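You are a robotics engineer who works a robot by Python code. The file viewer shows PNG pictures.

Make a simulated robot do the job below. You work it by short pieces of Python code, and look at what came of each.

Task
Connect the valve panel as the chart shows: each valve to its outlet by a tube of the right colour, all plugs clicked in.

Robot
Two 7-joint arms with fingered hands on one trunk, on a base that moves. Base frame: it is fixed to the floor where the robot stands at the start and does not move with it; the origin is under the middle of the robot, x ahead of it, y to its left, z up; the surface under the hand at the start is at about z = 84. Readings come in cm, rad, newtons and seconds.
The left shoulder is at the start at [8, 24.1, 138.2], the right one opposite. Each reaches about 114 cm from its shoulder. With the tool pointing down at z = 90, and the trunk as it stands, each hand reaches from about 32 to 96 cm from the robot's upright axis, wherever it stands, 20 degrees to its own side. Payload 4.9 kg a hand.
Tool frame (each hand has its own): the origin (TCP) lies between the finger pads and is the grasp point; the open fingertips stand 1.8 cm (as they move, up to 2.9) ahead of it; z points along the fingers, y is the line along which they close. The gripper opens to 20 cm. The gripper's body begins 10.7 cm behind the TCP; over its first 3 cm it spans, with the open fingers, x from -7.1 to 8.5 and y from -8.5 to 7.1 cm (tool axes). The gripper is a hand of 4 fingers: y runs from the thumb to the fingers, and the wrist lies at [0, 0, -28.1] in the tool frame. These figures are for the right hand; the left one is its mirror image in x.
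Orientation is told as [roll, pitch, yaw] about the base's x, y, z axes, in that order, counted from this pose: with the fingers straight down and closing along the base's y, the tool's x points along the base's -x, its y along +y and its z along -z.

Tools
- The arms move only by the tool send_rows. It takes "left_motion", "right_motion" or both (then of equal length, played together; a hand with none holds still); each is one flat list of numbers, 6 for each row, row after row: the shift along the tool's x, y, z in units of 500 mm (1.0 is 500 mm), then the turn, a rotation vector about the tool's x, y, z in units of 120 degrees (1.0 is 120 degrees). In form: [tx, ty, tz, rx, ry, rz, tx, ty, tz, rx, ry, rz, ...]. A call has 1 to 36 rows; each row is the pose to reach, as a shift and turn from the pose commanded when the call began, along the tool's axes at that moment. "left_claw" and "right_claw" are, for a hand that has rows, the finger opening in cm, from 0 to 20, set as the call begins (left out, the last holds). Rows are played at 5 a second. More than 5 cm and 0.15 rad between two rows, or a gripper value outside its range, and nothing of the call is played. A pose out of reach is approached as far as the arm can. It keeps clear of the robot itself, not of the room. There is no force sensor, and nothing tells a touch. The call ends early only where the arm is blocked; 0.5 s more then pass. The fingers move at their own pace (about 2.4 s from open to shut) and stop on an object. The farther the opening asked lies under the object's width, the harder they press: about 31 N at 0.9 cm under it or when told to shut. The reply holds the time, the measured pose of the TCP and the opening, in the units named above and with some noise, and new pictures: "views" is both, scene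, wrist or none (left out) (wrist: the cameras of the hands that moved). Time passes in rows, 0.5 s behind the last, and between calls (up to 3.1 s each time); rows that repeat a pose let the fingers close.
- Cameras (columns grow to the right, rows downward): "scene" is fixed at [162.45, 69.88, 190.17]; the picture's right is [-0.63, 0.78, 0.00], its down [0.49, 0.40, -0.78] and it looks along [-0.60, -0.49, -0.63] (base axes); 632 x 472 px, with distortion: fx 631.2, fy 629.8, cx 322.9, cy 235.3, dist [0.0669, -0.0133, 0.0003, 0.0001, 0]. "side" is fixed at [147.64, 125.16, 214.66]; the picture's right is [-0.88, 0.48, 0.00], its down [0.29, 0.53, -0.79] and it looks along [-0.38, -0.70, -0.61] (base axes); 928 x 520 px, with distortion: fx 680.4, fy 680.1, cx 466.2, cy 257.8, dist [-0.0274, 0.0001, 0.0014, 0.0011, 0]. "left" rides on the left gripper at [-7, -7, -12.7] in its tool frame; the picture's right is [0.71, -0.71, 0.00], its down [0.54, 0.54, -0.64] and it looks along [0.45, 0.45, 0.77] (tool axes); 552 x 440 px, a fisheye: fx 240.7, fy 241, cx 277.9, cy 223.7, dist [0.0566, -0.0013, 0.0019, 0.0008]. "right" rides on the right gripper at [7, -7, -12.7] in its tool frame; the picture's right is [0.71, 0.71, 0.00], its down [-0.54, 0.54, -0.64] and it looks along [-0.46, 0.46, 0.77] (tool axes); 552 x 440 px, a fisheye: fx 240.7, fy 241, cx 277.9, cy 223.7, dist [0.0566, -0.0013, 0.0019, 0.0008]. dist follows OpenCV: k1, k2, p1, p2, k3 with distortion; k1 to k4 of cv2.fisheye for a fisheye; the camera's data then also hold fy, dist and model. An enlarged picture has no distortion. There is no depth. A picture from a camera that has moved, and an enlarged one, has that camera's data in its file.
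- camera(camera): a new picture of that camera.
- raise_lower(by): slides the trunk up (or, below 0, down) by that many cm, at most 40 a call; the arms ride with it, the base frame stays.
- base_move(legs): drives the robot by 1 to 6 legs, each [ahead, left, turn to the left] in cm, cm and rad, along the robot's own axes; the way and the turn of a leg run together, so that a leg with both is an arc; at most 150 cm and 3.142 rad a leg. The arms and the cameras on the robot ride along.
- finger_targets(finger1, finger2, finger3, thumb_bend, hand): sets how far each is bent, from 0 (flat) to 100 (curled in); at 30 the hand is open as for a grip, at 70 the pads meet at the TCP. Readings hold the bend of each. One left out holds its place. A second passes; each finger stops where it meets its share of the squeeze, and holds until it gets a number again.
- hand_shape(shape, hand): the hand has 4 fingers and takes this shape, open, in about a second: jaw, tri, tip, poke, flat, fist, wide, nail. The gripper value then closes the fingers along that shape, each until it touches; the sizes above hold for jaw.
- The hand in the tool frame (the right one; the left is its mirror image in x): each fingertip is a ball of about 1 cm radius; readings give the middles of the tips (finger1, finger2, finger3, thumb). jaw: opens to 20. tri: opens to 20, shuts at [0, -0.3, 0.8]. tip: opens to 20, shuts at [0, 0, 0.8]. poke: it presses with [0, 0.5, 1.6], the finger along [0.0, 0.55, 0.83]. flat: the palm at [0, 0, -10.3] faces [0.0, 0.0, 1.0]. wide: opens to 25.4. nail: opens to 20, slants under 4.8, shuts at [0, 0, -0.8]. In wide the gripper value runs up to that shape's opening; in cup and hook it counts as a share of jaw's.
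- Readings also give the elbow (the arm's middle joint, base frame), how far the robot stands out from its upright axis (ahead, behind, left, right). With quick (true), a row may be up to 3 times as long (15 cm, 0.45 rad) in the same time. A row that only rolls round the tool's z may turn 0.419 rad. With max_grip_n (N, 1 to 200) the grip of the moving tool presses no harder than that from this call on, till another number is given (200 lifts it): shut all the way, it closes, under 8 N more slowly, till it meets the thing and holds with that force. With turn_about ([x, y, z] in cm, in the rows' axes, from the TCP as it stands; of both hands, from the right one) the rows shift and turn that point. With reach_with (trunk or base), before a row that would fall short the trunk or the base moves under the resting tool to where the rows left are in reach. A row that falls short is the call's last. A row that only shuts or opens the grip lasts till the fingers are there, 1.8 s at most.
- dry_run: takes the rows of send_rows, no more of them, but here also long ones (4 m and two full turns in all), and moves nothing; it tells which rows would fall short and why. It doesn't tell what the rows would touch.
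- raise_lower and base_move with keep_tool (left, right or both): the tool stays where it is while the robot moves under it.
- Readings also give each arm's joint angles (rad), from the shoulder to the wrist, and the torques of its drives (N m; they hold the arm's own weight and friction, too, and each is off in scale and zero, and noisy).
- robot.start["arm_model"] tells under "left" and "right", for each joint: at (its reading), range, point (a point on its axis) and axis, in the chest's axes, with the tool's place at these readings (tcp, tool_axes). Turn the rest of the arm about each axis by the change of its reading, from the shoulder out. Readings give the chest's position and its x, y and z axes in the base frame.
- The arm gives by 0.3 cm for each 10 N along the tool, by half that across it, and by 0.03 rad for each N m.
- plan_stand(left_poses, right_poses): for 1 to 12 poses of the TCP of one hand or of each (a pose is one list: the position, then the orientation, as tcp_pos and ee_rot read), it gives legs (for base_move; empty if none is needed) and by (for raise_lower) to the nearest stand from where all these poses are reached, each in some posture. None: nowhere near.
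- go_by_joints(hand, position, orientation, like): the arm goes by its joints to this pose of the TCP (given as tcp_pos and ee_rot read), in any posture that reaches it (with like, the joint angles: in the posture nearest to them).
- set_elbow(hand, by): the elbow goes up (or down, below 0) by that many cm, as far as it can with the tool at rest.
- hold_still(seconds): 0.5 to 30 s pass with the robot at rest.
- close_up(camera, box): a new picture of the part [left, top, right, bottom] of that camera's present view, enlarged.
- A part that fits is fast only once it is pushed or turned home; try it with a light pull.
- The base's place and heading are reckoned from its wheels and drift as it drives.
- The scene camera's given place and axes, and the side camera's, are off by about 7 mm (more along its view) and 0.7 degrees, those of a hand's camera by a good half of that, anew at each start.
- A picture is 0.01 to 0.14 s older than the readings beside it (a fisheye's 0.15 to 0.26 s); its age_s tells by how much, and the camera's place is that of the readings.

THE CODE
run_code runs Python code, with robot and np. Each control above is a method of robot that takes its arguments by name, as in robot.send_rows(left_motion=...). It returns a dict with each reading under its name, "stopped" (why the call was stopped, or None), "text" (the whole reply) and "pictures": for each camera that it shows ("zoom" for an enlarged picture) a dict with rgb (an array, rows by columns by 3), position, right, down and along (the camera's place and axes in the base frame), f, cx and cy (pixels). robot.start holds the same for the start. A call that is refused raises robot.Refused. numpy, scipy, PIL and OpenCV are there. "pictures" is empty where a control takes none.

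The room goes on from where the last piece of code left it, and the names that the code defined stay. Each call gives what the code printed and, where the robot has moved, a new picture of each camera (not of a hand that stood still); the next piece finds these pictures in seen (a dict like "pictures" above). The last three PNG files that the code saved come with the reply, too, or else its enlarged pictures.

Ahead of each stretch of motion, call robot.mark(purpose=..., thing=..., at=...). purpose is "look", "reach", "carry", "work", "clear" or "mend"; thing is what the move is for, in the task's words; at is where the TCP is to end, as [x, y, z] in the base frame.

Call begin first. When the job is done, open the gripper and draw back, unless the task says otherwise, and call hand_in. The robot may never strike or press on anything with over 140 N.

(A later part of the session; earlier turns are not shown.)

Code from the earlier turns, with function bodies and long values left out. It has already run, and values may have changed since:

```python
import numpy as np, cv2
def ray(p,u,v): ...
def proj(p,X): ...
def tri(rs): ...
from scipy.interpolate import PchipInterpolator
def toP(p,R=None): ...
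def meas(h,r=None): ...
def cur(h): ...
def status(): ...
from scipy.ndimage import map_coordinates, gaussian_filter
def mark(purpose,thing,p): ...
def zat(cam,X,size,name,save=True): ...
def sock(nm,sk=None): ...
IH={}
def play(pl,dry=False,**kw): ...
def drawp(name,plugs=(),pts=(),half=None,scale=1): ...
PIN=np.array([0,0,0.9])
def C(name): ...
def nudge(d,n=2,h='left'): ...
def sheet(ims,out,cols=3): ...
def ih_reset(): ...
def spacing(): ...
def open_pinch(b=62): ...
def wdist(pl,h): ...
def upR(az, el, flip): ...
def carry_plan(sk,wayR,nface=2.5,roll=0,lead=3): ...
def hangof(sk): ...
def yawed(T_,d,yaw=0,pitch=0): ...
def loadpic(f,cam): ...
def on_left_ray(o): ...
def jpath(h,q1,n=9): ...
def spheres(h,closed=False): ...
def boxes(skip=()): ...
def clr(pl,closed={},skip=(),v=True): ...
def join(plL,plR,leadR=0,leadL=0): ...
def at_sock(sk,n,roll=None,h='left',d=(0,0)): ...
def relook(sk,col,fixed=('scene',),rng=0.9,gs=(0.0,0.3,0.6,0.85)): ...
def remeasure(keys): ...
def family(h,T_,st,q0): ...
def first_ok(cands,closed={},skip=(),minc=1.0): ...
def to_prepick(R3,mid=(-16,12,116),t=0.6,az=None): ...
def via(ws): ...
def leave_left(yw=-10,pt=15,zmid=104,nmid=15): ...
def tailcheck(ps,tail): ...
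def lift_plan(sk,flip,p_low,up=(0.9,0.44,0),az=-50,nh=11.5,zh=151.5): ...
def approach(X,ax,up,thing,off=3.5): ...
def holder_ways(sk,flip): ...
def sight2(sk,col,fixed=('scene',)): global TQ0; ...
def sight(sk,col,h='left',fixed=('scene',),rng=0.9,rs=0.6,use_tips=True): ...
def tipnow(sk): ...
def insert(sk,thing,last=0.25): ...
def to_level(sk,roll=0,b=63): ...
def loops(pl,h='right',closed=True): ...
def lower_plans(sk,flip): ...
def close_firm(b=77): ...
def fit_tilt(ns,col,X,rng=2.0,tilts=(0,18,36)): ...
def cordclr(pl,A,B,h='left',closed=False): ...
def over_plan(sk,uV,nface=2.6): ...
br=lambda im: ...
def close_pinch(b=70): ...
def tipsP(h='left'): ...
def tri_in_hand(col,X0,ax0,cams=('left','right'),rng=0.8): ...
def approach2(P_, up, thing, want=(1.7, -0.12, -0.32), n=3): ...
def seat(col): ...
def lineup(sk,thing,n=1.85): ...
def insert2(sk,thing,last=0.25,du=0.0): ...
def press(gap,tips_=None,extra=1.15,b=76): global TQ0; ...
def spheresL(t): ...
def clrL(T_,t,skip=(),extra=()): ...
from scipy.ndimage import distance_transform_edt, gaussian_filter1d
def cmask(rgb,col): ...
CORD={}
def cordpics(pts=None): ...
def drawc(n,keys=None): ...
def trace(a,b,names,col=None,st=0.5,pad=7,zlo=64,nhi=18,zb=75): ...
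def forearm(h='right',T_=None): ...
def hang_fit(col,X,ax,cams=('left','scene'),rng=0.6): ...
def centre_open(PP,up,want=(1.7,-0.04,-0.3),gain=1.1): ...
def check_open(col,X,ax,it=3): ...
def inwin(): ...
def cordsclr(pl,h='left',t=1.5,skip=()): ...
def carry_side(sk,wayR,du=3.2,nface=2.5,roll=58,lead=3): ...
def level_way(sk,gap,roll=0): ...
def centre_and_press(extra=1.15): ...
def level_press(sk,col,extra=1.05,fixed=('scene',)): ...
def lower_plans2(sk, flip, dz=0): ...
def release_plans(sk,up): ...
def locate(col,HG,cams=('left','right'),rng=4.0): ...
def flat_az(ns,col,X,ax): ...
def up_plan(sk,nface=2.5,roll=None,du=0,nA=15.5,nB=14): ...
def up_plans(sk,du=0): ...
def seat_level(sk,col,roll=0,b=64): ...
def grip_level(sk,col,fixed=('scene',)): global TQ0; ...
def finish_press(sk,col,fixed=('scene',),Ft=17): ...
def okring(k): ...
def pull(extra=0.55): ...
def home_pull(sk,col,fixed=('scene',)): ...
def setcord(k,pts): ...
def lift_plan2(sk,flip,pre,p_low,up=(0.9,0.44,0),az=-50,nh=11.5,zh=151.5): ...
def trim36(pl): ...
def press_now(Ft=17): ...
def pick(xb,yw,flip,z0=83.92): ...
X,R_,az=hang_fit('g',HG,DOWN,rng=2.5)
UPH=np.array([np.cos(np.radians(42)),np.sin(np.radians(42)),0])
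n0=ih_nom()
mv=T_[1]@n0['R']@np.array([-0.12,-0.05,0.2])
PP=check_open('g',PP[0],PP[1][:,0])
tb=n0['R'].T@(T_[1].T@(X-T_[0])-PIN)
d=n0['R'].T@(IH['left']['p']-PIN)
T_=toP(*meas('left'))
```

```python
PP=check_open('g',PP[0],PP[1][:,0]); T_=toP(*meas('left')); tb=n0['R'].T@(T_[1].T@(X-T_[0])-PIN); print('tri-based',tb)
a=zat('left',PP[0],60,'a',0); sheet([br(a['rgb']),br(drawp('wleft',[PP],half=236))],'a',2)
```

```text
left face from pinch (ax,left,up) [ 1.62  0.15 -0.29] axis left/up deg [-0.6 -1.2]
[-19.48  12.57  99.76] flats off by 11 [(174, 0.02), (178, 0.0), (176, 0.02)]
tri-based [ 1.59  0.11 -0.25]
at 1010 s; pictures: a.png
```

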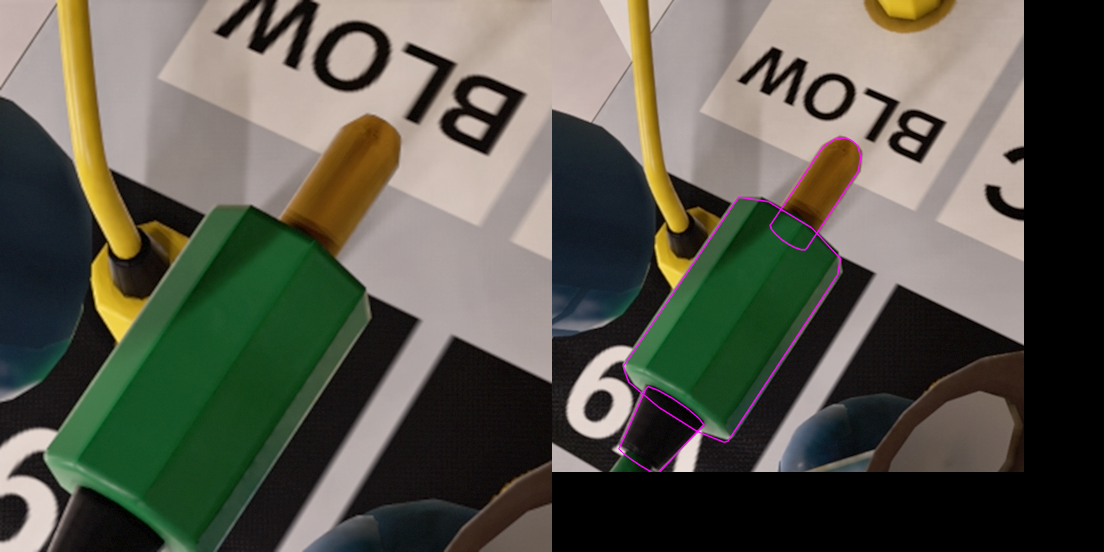

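```python
def ridge_roll(n,P_,up,v=True):
    c=C(n); p,R=P_; a=R[:,0]; ctr=p-a*1.3; vd=c['position']-ctr; vd-=a*(vd@a); D_=np.linalg.norm(vd); vd/=D_; sd=np.cross(a,vd)
    s=np.arange(-1.1,1.1,0.01); g=c['rgb'].astype(float); pr=[]
    for t in np.linspace(-0.7,0.7,25):
        u=proj(c,ctr+a*t+np.outer(s,sd)); pr.append(np.stack([map_coordinates(g[...,k],[u[:,1],u[:,0]],order=1) for k in range(3)],1))
    pr=np.median(pr,0); gr=np.linalg.norm(gaussian_filter1d(np.log(pr+12),1.5,axis=0,order=1),axis=1)
    pk=[i for i in range(2,len(s)-2) if gr[i]==gr[max(0,i-5):i+6].max() and gr[i]>0.004]
    if v: print('ridges',[(round(s[i],2),round(gr[i],3)) for i in pk])
    up=np.array(up,float); up=up-a*(up@a); up/=np.linalg.norm(up); au=np.degrees(np.arctan2(up@sd,up@vd)); out=[]
    for ro in np.arange(-22,23,1.):
        th=np.radians(au+ro+22.5+45*np.arange(8)); Rc=0.79; x=Rc*np.sin(th)*D_/(D_-Rc*np.cos(th)); inner=x[np.cos(th)>0.45]
        out.append((max(np.mean(np.minimum(np.interp(inner*k+o,s,gr),0.02)) for k in (0.97,1,1.03) for o in (-0.02,0,0.02)),ro))
    out.sort(reverse=True); ro=out[0][1]; th=np.radians(au+ro); fl=vd*np.cos(th)+sd*np.sin(th)
    print('flats off by',[(int(r_),round(q,3)) for q,r_ in out[:4]],'flat az %.0f'%np.degrees(np.arctan2(fl[1],fl[0]))); return ro,fl
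ro,fl=ridge_roll('a',PP,UPH)
```

```text
ridges [(np.float64(-1.02), np.float64(0.015)), (np.float64(-0.96), np.float64(0.015)), (np.float64(-0.82), np.float64(0.737)), (np.float64(-0.56), np.float64(0.29)), (np.float64(-0.4), np.float64(0.007)), (np.float64(-0.25), np.float64(0.006)), (np.float64(-0.17), np.float64(0.006)), (np.float64(0.05), np.float64(0.086)), (np.float64(0.33), np.float64(0.004)), (np.float64(0.45), np.float64(0.005)), (np.float64(0.64), np.float64(0.283)), (np.float64(0.8), np.float64(0.565)), (np.float64(1.07), np.float64(0.009))]
flats off by [(9, np.float64(0.02)), (8, np.float64(0.02)), (7, np.float64(0.02)), (6, np.float64(0.02))] flat az 33
at 1010 s; pictures: none, as the robot has not moved
```

```python
UPH=np.array([np.cos(np.radians(35)),np.sin(np.radians(35)),0]); approach2(PP,UPH,'green tube',want=(1.66,0.03,-0.24))
```

```text
rows 1 every row is in reach
left V7 5.8 (row 0, at [ 6.   0.  -1.2]); panel 7.5 (row 0, at [ 6.   0.  -1.2]); blocks 9.0 (row 0, at [ 6.   0.  -1.2])
candidate 0
t 1014.7 base [-25.55  70.84] -90.3 chest z 137.3
left tcp [-18.67  13.1  101.98] err [ 0.2  -0.02 -0.2 ] [ 0.24  0.22 -0.05] elbow [ 30.07  31.65 146.78] q [ 0.86  1.84 -2.27  2.37 -0.15 -0.47  1.72] bend [64.0, 100.0, 64.0, 92.0]
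right tcp [-18.58  11.53 151.42] err [-0.06  0.12 -0.08] [ 0.03 -0.3   0.21] elbow [-75.16  27.29 145.39] q [ 0.7   1.7  -0.99  2.39  0.93 -1.22 -0.41] bend [26.0, 73.0, 26.0, 63.0]
at 1015 s; pictures: scene, left, side
```

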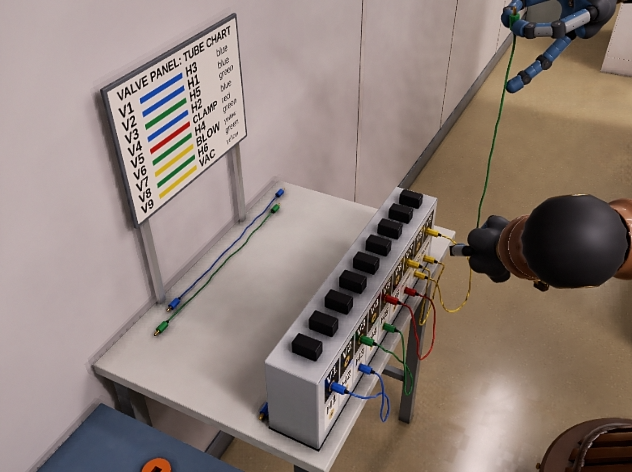

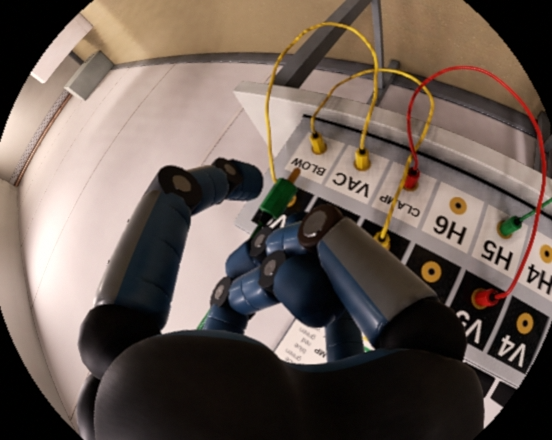

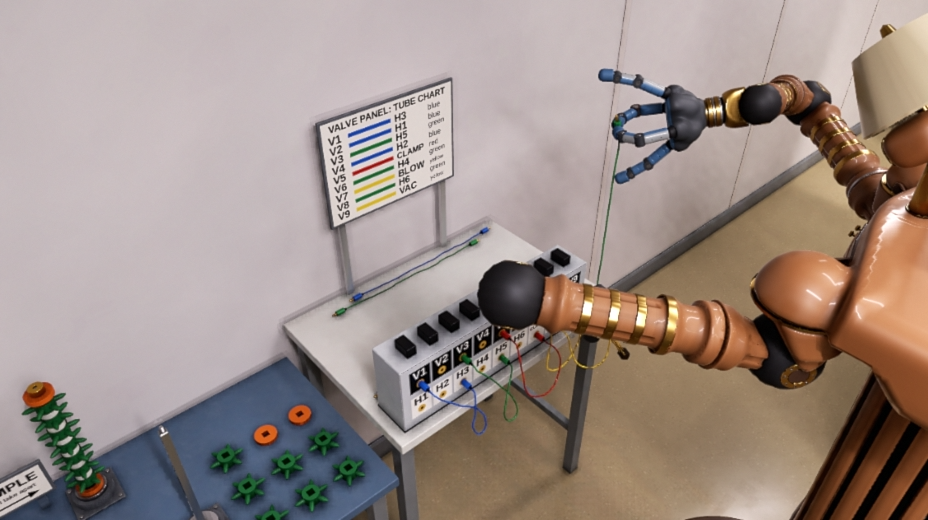

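```python
PP=check_open('g',PP[0],PP[1][:,0]); T_=toP(*meas('left')); tb=n0['R'].T@(T_[1].T@(X-T_[0])-PIN); print('tri-based',tb); ridge_roll('wleft',PP,UPH)
```

```text
left face from pinch (ax,left,up) [ 1.76  0.   -0.29] axis left/up deg [-0.3  0.2]
[-19.45  12.46  99.66] flats off by -11 [(177, 0.0), (177, 0.01), (166, 0.71)]
tri-based [ 1.63  0.07 -0.21]
ridges [(np.float64(-0.81), np.float64(0.22)), (np.float64(-0.61), np.float64(0.366)), (np.float64(-0.46), np.float64(0.005)), (np.float64(-0.34), np.float64(0.006)), (np.float64(-0.25), np.float64(0.004)), (np.float64(-0.03), np.float64(0.103)), (np.float64(0.19), np.float64(0.004)), (np.float64(0.41), np.float64(0.006)), (np.float64(0.53), np.float64(0.061)), (np.float64(0.6), np.float64(0.138)), (np.float64(0.79), np.float64(0.365)), (np.float64(1.0), np.float64(0.242))]
flats off by [(2, np.float64(0.02)), (1, np.float64(0.02)), (0, np.float64(0.02)), (-1, np.float64(0.02))] flat az 33
at 1019 s; pictures: a.png
```

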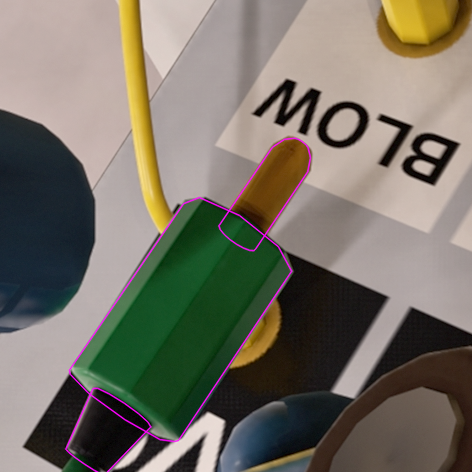

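```python
print(close_pinch(72))
```

```text
bend [67.0, 100.0, 66.0, 92.0] spacing 2.98 [-1.41  0.04  1.02  1.57  0.12  1.09]
True
at 1025 s; pictures: scene, side
```

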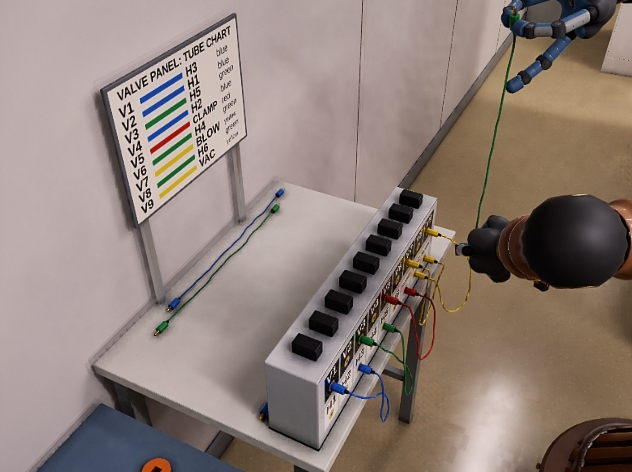

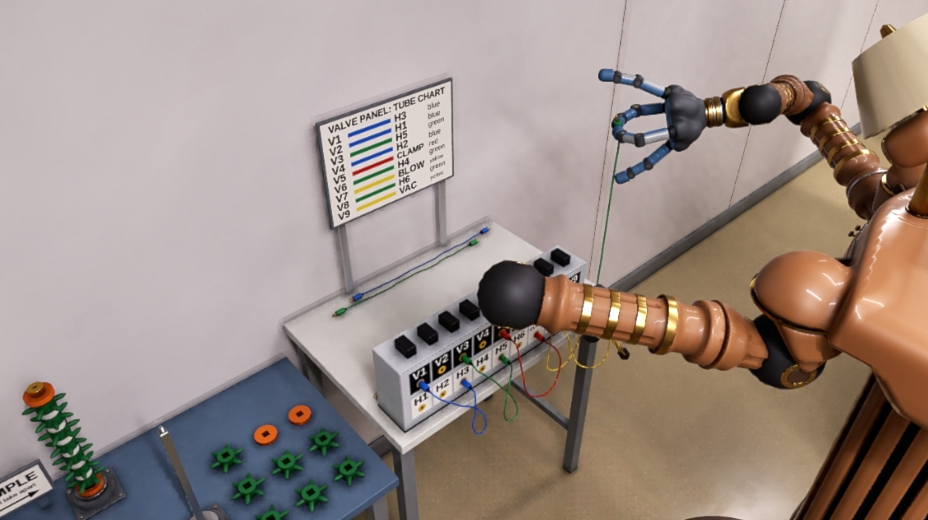

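```python
seat('g')
ns=cordpics([[-32,2,100],[-10,2,100],[-32,18,68],[-10,18,68]]); sheet([br(C('i1')['rgb']),C('cscene')['rgb'],cv2.resize(C('cleft')['rgb'],None,fx=1.5,fy=1.5),C('cside')['rgb']],'b',2)
```

```text
left face from pinch (ax,left,up) [ 2.01 -0.25 -0.9 ] axis left/up deg [2.7 3. ]
edges 124
by tips left face from pinch (ax,left,up) [ 1.75  0.11 -0.1 ] axis left/up deg [2.7 3. ]
rel to tips [1.71 0.19 0.07] roll -1.0 spacing 2.98
at 1035 s; pictures: a.png, b.png
```

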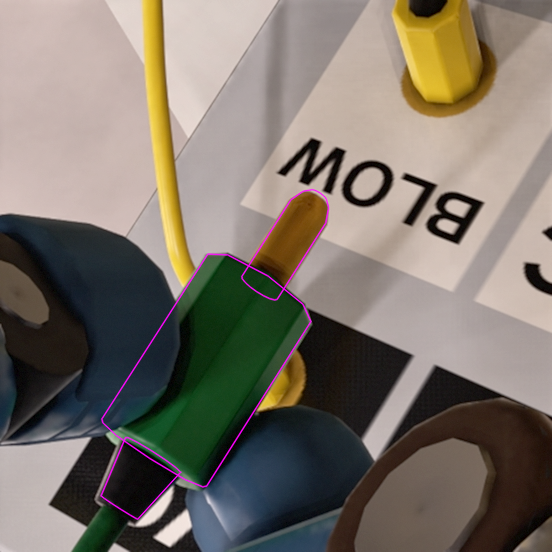

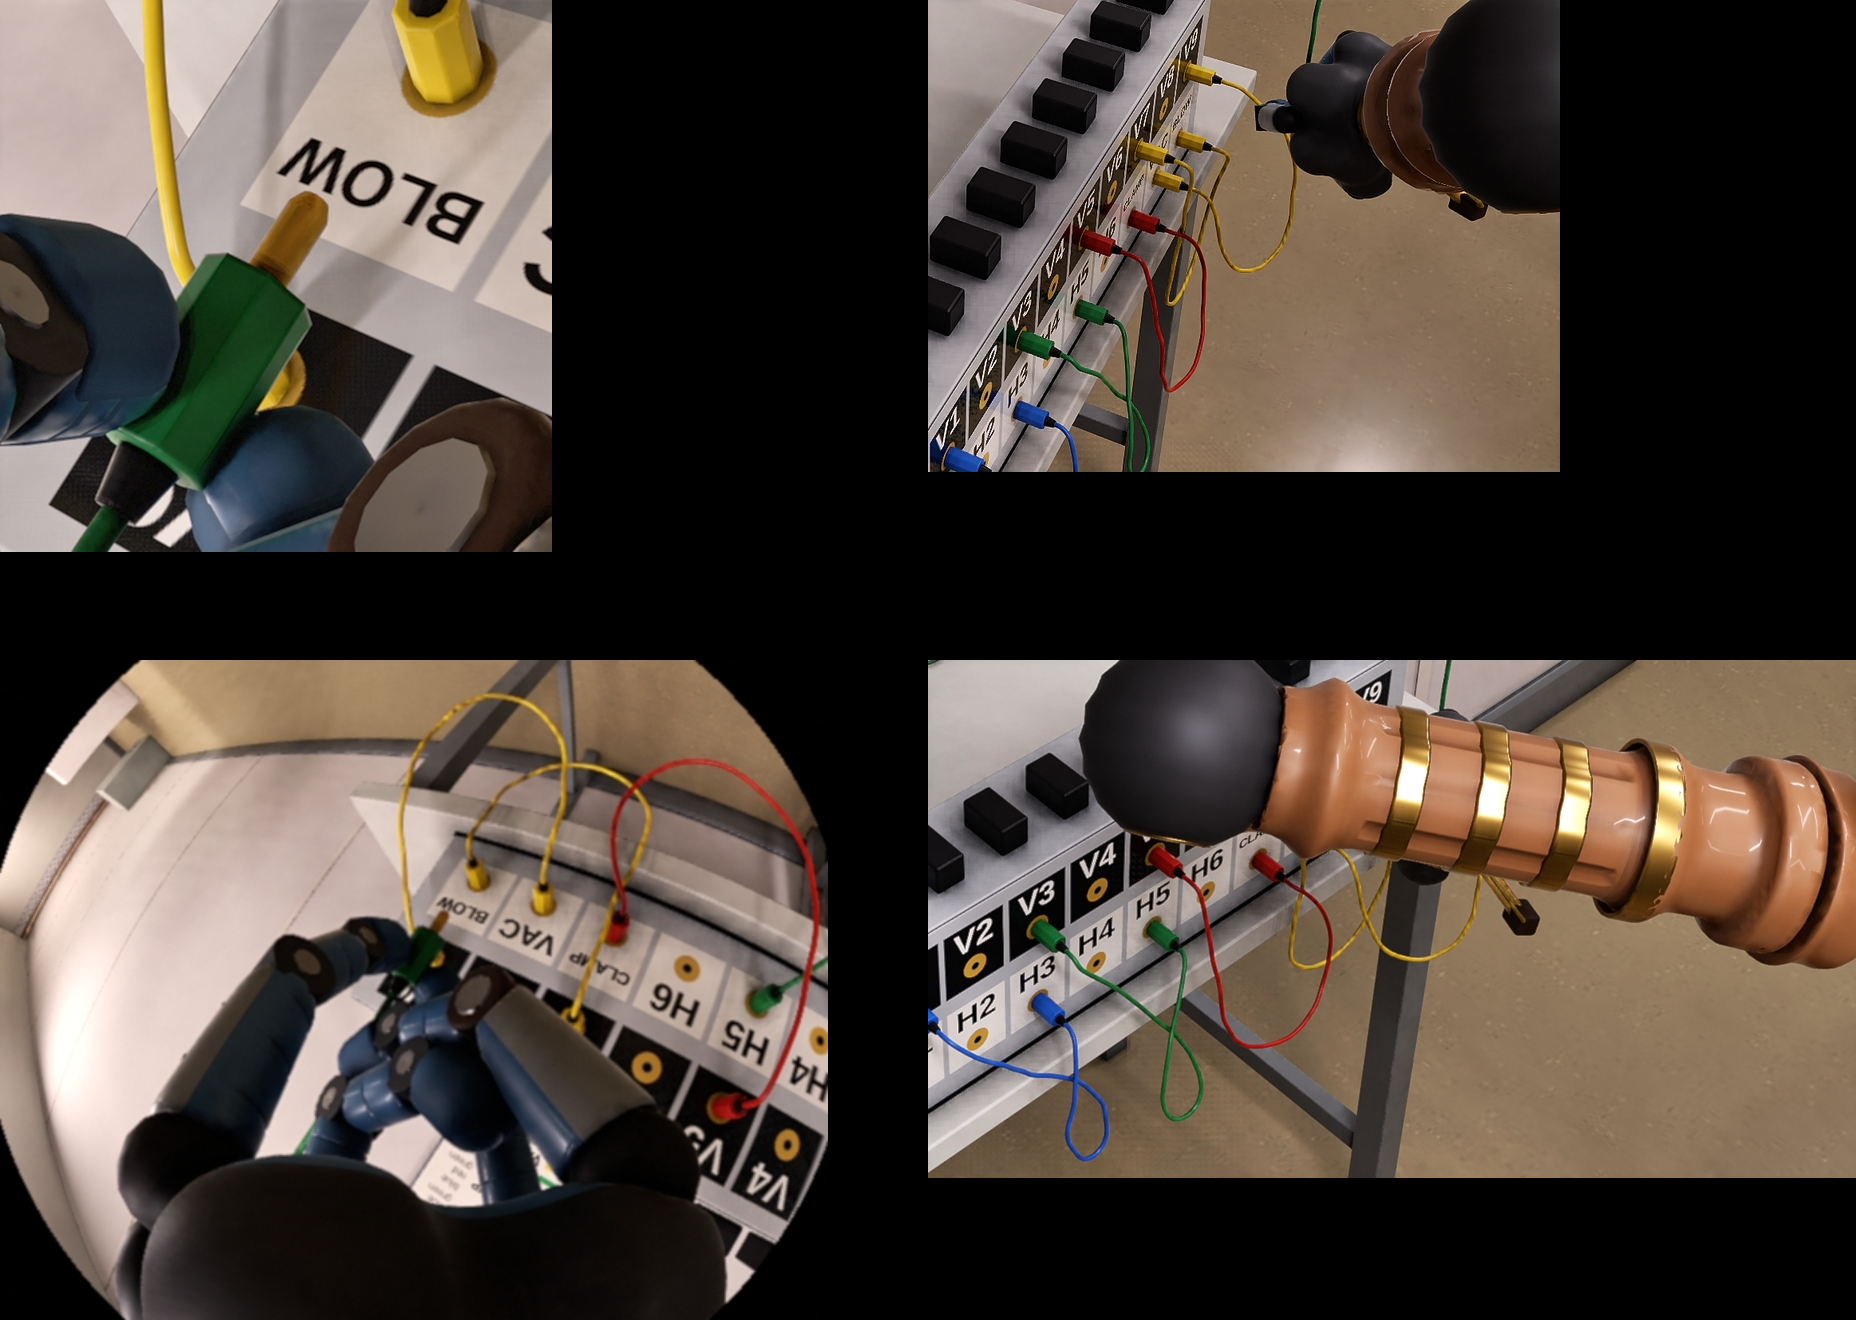

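```python
def tri_curve(k,n1,p1,n2,p2,A,B):
    def dens(p,m): p=np.array(p,float); s=np.r_[0,np.cumsum(np.linalg.norm(np.diff(p,axis=0),axis=1))]; return PchipInterpolator(s,p)(np.linspace(0,s[-1],m))
    r1=[ray(C(n1),*q) for q in dens(p1,40)]; r2=[ray(C(n2),*q) for q in dens(p2,160)]
    T=[[tri([a,b]) for b in r2] for a in r1]; E=np.array([[t[1][0] for t in row] for row in T]); X_=np.array([[t[0] for t in row] for row in T])
    D=E[0]*8+np.linalg.norm(X_[0]-A,axis=1)**2; bp=[]
    for i in range(1,len(r1)):
        M=D[None,:]+0.25*np.linalg.norm(X_[i][:,None]-X_[i-1][None],axis=2)**2+np.where(np.arange(160)[None]>np.arange(160)[:,None],1e6,0); bp.append(M.argmin(1)); D=M.min(1)+E[i]*8
    j=np.argmin(D+np.linalg.norm(X_[-1]-B,axis=1)**2); js=[j]
    for b in bp[::-1]: js.append(b[js[-1]])
    Q=np.array([X_[i,j] for i,j in enumerate(js[::-1])]); Q=gaussian_filter1d(Q,1,axis=0,mode='nearest'); setcord(k,np.r_[[A],Q,[B]][np.r_[True,np.ones(len(Q),bool),True]]); print('len',np.linalg.norm(np.diff(CORD[k],axis=0),axis=1).sum().round(1),Q[::3].round(1).tolist())
L=(np.array([(410,930),(404,880),(401,830),(405,780),(420,740),(450,710),(490,695),(530,705),(558,735),(567,780),(560,820),(548,860),(544,885)])-[0,660])/1.5
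Sc=np.array([(1222,82),(1250,97),(1275,115),(1292,140),(1296,180),(1291,225),(1275,258),(1248,272),(1228,255),(1218,225),(1208,202),(1188,189)])-[928,0]
tri_curve('V9','cleft',L,'cscene',Sc,sock('V9')+[0,3.6,0],sock('H8')+[0,3.6,0])
ih_reset(); ROLL=0; AXS=np.array([0,-1.,0])
pl=first_ok((carry_plan('V8',w,nface=2.5,roll=ROLL) for w in holder_ways('V8',False)),{'right':True})
if pl:
    print(len(pl['left']),wdist(pl,'right'),wdist(pl,'left')); cordsclr(pl); cordsclr(pl,'right')
    for T_ in pl['left'][-4:]: print(clrL(T_,1.5))
```

```text
len 46.5 [[-26.2, 4.6, 96.9], [-26.7, 6.9, 95.5], [-27.3, 9.1, 93.7], [-28.6, 10.2, 91.0], [-30.6, 10.6, 87.2], [-31.5, 11.1, 83.1], [-30.5, 11.6, 79.6], [-28.1, 11.7, 77.3], [-25.0, 10.8, 76.7], [-22.1, 9.4, 78.0], [-20.2, 8.1, 81.1], [-19.2, 7.2, 84.5], [-18.9, 6.0, 87.4], [-18.9, 3.9, 89.1]]
rows 23 every row is in reach
left V7 0.7 (row 22, at [-4.   0.   0.9]); V9 0.7 (row 22, at [4.  0.  0.9]); panel 3.4 (row 22, at [4.  0.  0.9])
right panel 18.9 (row 13, at [ 0.  -2.3 -0.8]); blocks 20.3 (row 13, at [-12.6   0.   -1. ]); table 20.3 (row 13, at [12.6  0.  -1. ])
hands 12.9 (row 18)
rows 23 every row is in reach
left V7 0.7 (row 22, at [-4.   0.   0.9]); V9 0.7 (row 22, at [4.  0.  0.9]); panel 3.4 (row 22, at [4.  0.  0.9])
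right panel 18.5 (row 13, at [ 0.  -2.3 -0.8]); table 19.5 (row 13, at [12.6  0.  -1. ]); blocks 20.7 (row 11, at [ 0.  -2.3 -0.8])
hands 12.6 (row 18)
rows 23 every row is in reach
left V7 0.7 (row 22, at [-4.   0.   0.9]); V9 0.7 (row 22, at [4.  0.  0.9]); panel 3.4 (row 22, at [4.  0.  0.9])
right panel 25.8 (row 7, at [12.6  0.  -1. ]); blocks 26.0 (row 6, at [12.6  0.  -1. ]); V9 29.8 (row 9, at [12.6  0.  -1. ])
hands 18.5 (row 22)
at 1040 s; pictures: scene, side
```

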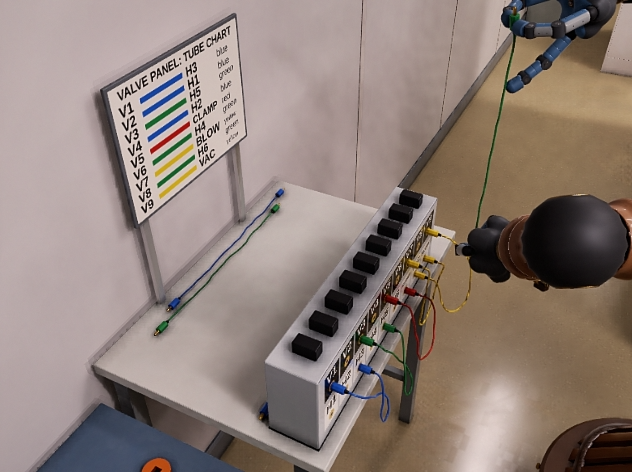

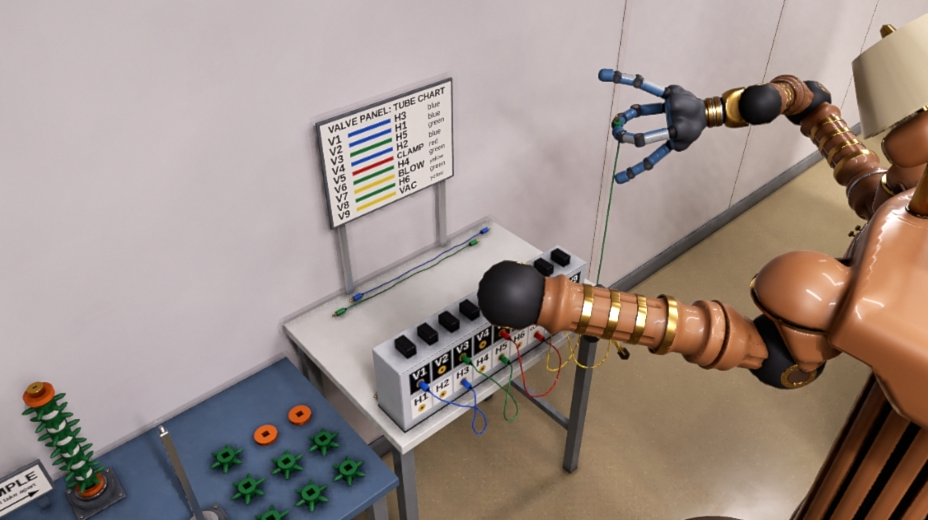

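```python
u=sock('V8')[0]
ways=[[(np.array([u-15,13,138.]),upR(-25,15,False)),(np.array([u-24,19,110.]),upR(-25,30,False))]]
pl=first_ok((carry_plan('V8',w,nface=2.5,roll=ROLL) for w in ways),{'right':True,'left':True})
if pl:
    print(len(pl['left']),wdist(pl,'right'),wdist(pl,'left')); cordsclr(pl); cordsclr(pl,'right')
    for T_ in pl['left'][-4:]: print(clrL(T_,1.5))
```

```text
rows 23 every row is in reach
left V7 1.9 (row 22, at [-3.5  0.  -1.2]); V9 1.9 (row 22, at [ 3.5  0.  -1.2]); panel 3.4 (row 22, at [1.5 0.  0.9])
right panel 22.3 (row 12, at [ 0.  -2.3 -0.8]); blocks 24.0 (row 12, at [-12.6   0.   -1. ]); table 24.0 (row 12, at [12.6  0.  -1. ])
hands 13.9 (row 22)
candidate 0
23 [39. 38. 39. 40. 40. 40. 40. 40. 40. 40. 40. 39. 39. 39. 39. 39. 39. 39. 39. 39. 39. 39. 39.] [40. 40. 40. 41. 41. 41. 42. 42. 43. 43. 43. 43. 44. 44. 44. 44. 44. 44. 44. 44. 44. 46. 47.]
left to cords: ['V7 [] at [-3.5  0.  -1.2]', 'V9 [] at [ 3.5  0.  -1.2]']
right to cords: []
V9 5.3 [3.5, 0.0, -1.2] | V7 5.6 [-1.5, 0.0, 0.9] | panel 7.4 [0.0, -4.5, -5.0]
V9 4.9 [3.5, 0.0, -1.2] | V7 5.0 [-3.5, 0.0, -1.2] | panel 7.1 [0.0, -4.5, -5.0]
V7 3.0 [-3.5, 0.0, -1.2] | V9 3.0 [3.5, 0.0, -1.2] | panel 4.7 [1.5, 0.0, 0.9]
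V7 2.3 [-3.5, 0.0, -1.2] | V9 2.3 [3.5, 0.0, -1.2] | panel 3.4 [1.5, 0.0, 0.9]
at 1045 s; pictures: scene, side
```

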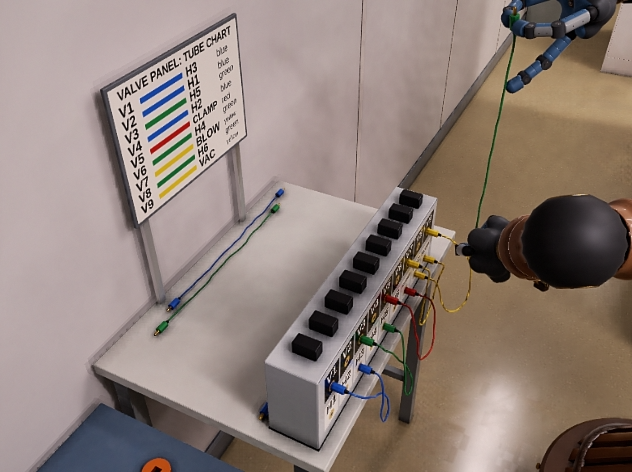

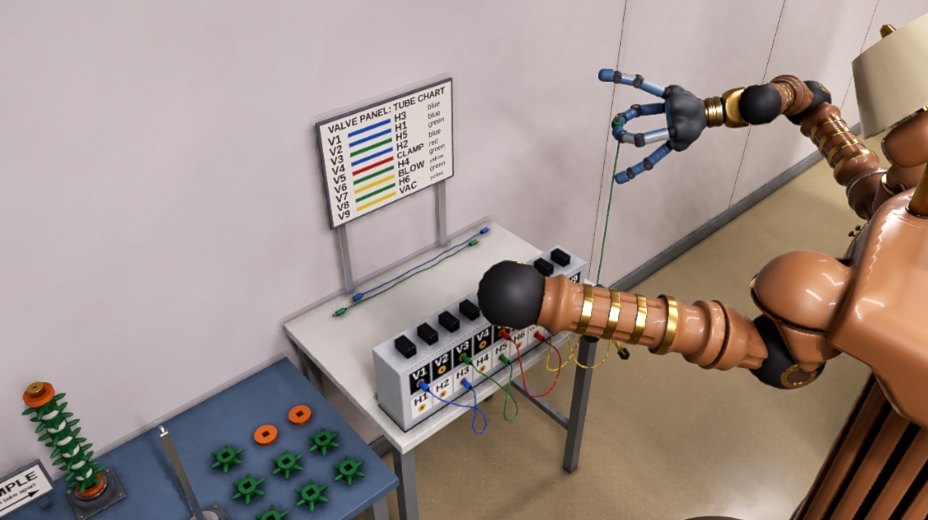

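```python
mark('carry','green tube',pl['left'][-1][0]); play(pl); status(); print(spacing())
```

```text
t 1051.9 base [-25.55  70.84] -90.3 chest z 137.41
left tcp [-18.93   5.13  98.18] err [ 0.25  0.06 -0.25] [ 0.33 -0.23  0.03] elbow [ 10.39  20.98 150.23] q [ 0.34  1.92 -2.3   2.2   0.68 -1.09 -0.89] bend [67.0, 100.0, 66.0, 93.0]
right tcp [-43.24  19.11 109.79] err [-0.06  0.11 -0.21] [-0.2   0.04  0.27] elbow [-86.52  63.3  112.05] q [ 1.68  0.98 -1.7   2.4   1.57 -0.98 -2.12] bend [26.0, 73.0, 26.0, 63.0]
3.0120756962599726
at 1052 s; pictures: scene, right, left, side
```

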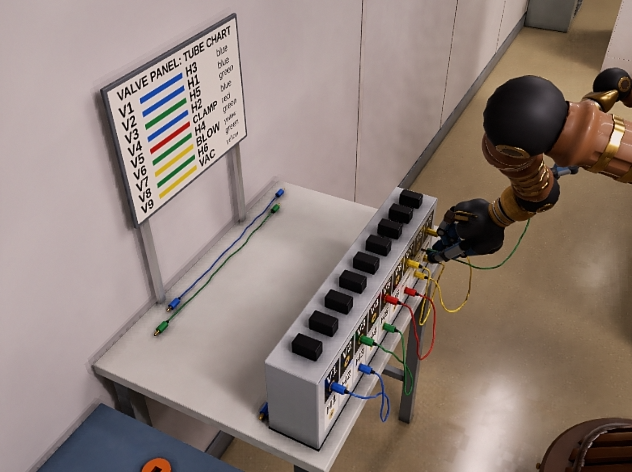

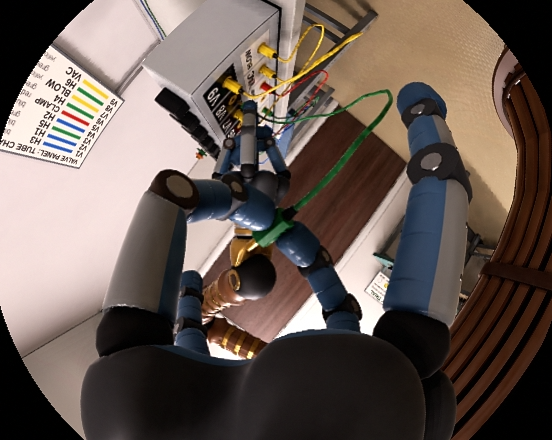

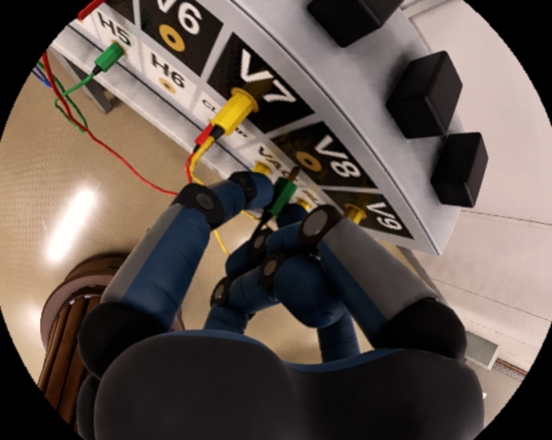

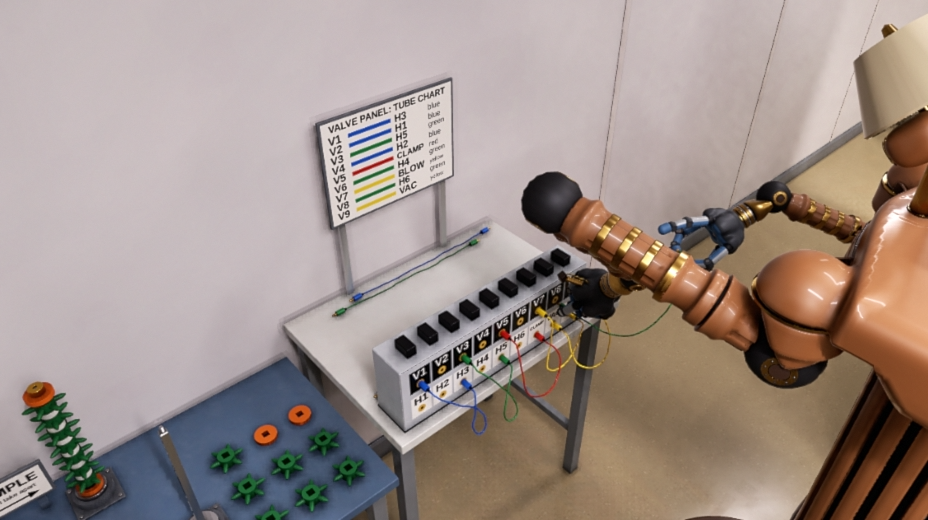

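```python
sight2('V8','g',('scene',))
```

```text
left [('V8', 60), ('V6', 60), ('V8', 58)] shift [-0.04 -0.27  0.13] rot [ 0.06  0.22 -0.56] res 0.6
scene [('V8', 57)] shift [ 0.   -0.02  0.  ] rot [ 0. -0. -0.] res 0.1
left face from pinch (ax,left,up) [ 1.99  0.02 -0.44] axis left/up deg [1.6 0.3]
edges [np.int64(125), np.int64(60)]
tip - socket (u,n,z) [ 0.3   0.79 -0.33] face [ 0.24  2.23 -0.33] axis err deg (u,z) [2.3 0. ]
tips [-1.42 -0.05  1.08  1.59  0.06  1.06] left by tips -0.09
off [-0.05 -0.34  0.18]
at 1052 s; pictures: a.png
```

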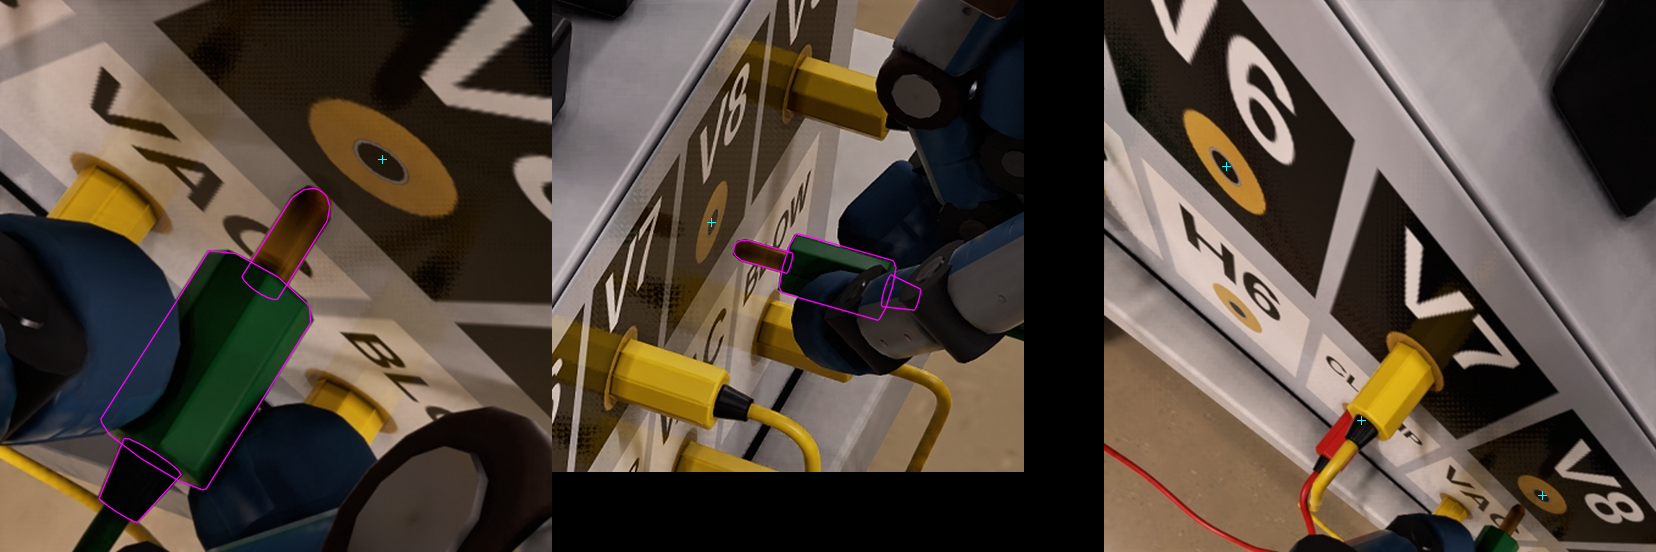

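```python
lineup('V8','green tube',n=1.9)
```

```text
tip now [-0.13  0.45  0.17]
at 1053 s; pictures: scene, left, side
```

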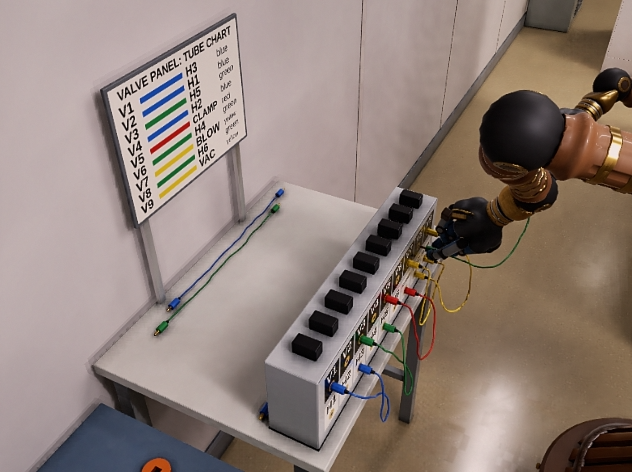

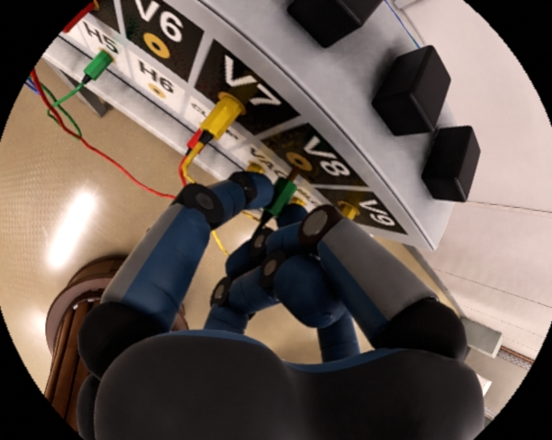

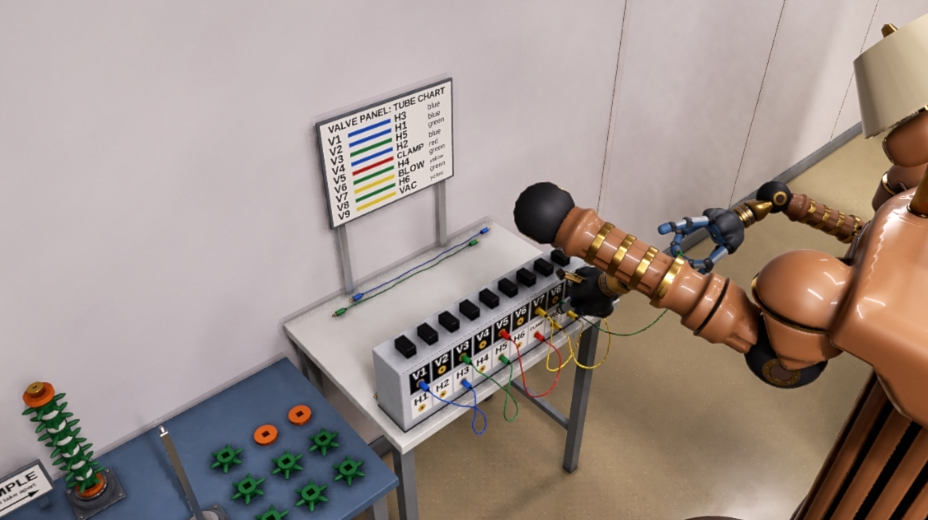

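```python
sight2('V8','g',('scene',))
```

```text
left [('V8', 55), ('V6', 60), ('V8', 36)] shift [-0.04 -0.28  0.23] rot [ 0.08  0.2  -0.51] res 0.6
scene [('V8', 42)] shift [ 0.   -0.01  0.  ] rot [ 0. -0. -0.] res 0.1
left face from pinch (ax,left,up) [ 2.01  0.01 -0.46] axis left/up deg [1.9 0.5]
edges [np.int64(129), np.int64(64)]
tip - socket (u,n,z) [-0.15  0.43  0.06] face [-0.15  1.87  0.05] axis err deg (u,z) [-0.   0.4]
tips [-1.42 -0.05  1.08  1.59  0.06  1.06] left by tips -0.09
off [-0.06 -0.36  0.1 ]
at 1053 s; pictures: a.png
```

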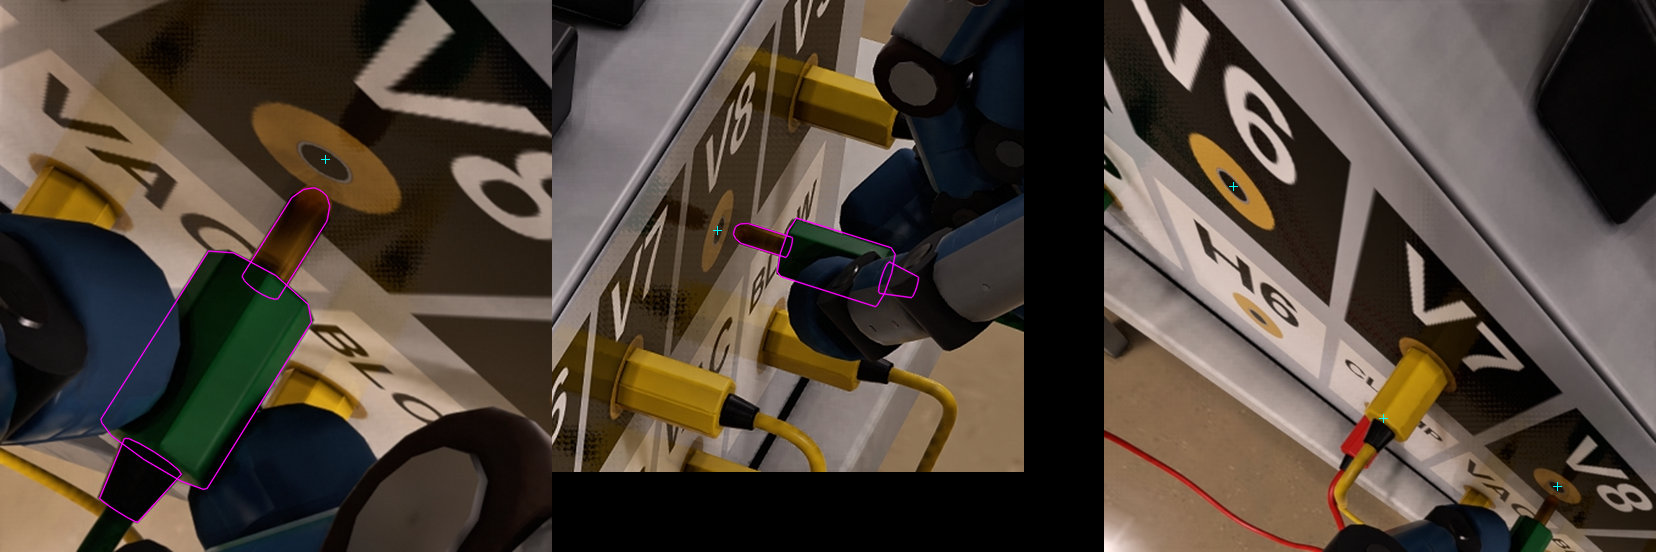

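```python
print(insert2('V8','green tube'))
```

```text
start err [ 0.27  0.1  -0.17] F on plug [-0.  0.  0.] tips [-1.38  0.15  1.07  1.57  0.    1.17]
tip [ 0.14 -0.36 -0.01] fingers moved [ 0.04  0.2  -0.01 -0.02 -0.06  0.11]
in err [ 0.09  0.31 -0.11] F on plug [-1. -4.  0.] tips [-1.4   0.31  1.05  1.6   0.16  1.11]
tip [-0.04 -0.94  0.25]
True
at 1056 s; pictures: scene, left, side
```

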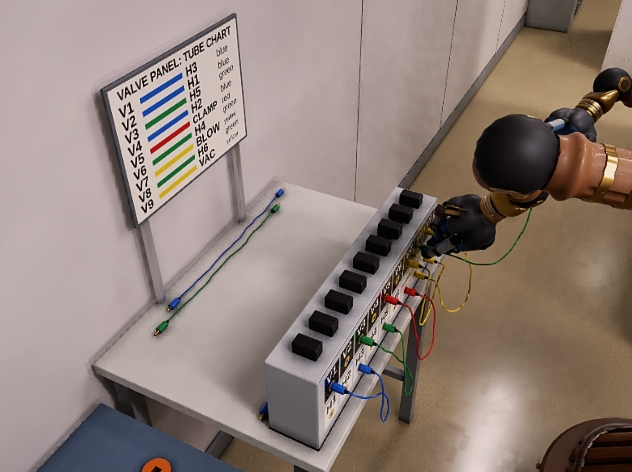

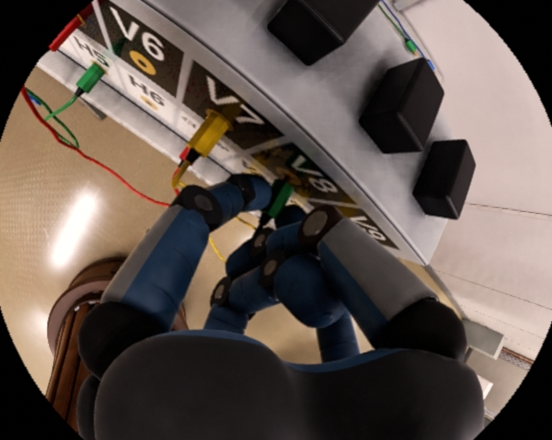

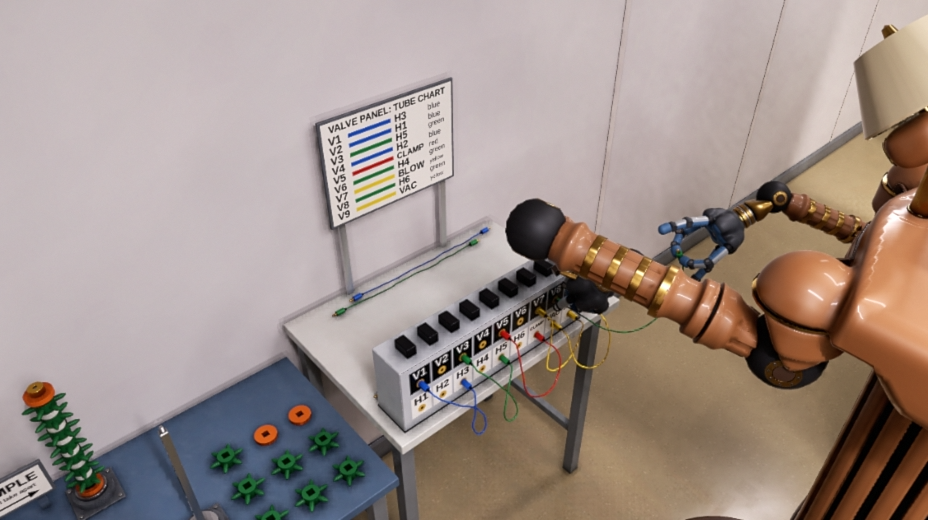

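```python
ims=relook('V8','g',gs=(0.6,0.85,1.1)); sheet([br(i) for i in ims],'b',2)
```

```text
gap 0.70 axis(u,z) [ 1.6 -1.1] 155 grip point [-0.14  2.49  0.06] tips [ 1.33  2.6   0.42 -1.67  2.55  0.46]
at 1056 s; pictures: b.png
```

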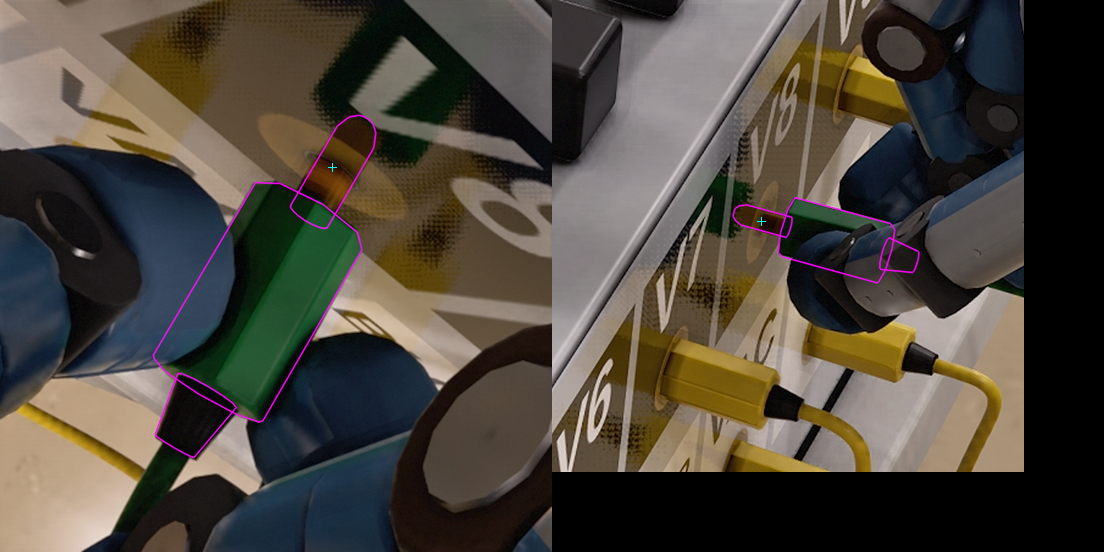

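```python
seat_level('V8','g',roll=0,b=64)
```

```text
gap 0.63 axis(u,z) [3.9 3.4] 156 grip point [-0.21  2.42 -0.1 ] tips [ 1.33  2.6   0.42 -1.68  2.55  0.46]
V7 1.2 [-4.4, 0.0, -1.2] | V9 1.3 [4.4, 0.0, -1.2] | panel 1.5 [-2.4, 0.0, 0.9]
V7 0.6 [-4.4, 0.0, -1.2] | V9 0.8 [4.4, 0.0, -1.2] | panel 1.9 [-2.4, 0.0, 0.9]
V7 0.6 [-4.4, 0.0, -1.2] | V9 0.8 [4.4, 0.0, -1.2] | panel 2.0 [-2.4, 0.0, 0.9]
V7 0.6 [-4.4, 0.0, -1.2] | V9 0.8 [4.4, 0.0, -1.2] | panel 2.0 [-2.4, 0.0, 0.9]
left to cords: ['V7 [(0, 1.8), (1, 1.4), (2, 1.1), (3, 1.0), (4, 0.9), (5, 0.9), (6, 0.8), (7, 0.8)] at [-4.45  0.   -1.2 ]', 'V9 [(0, 1.6), (1, 1.4), (2, 1.3), (3, 1.2), (4, 1.2), (5, 1.3), (6, 1.3), (7, 1.3)] at [ 4.45  0.   -1.2 ]']
46.0
rows 8 every row is in reach
left V7 1.0 (row 1, at [-3.5  0.  -1.2]); V9 1.1 (row 1, at [ 3.5  0.  -1.2]); panel 1.5 (row 0, at [-1.5  0.   0.9])
candidate 0
bend [64.0, 100.0, 64.0, 93.0] spacing 4.75
t 1059.7 base [-25.55  70.84] -90.3 chest z 137.45
left tcp [-18.92   4.08  97.23] err [ 0.2   0.05 -0.07] [ 0.62 -0.13  0.01] elbow [ 12.84  22.13 124.31] q [ 0.4   1.34 -2.43  2.05 -0.43 -1.87 -0.94] bend [64.0, 100.0, 64.0, 92.0]
right tcp [-43.26  19.13 109.78] err [-0.07  0.13 -0.22] [-0.15  0.02  0.26] elbow [-86.46  63.32 112.07] q [ 1.69  0.98 -1.7   2.4   1.57 -0.98 -2.13] bend [26.0, 73.0, 26.0, 63.0]
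at 1060 s; pictures: scene, left, side, b.png
```

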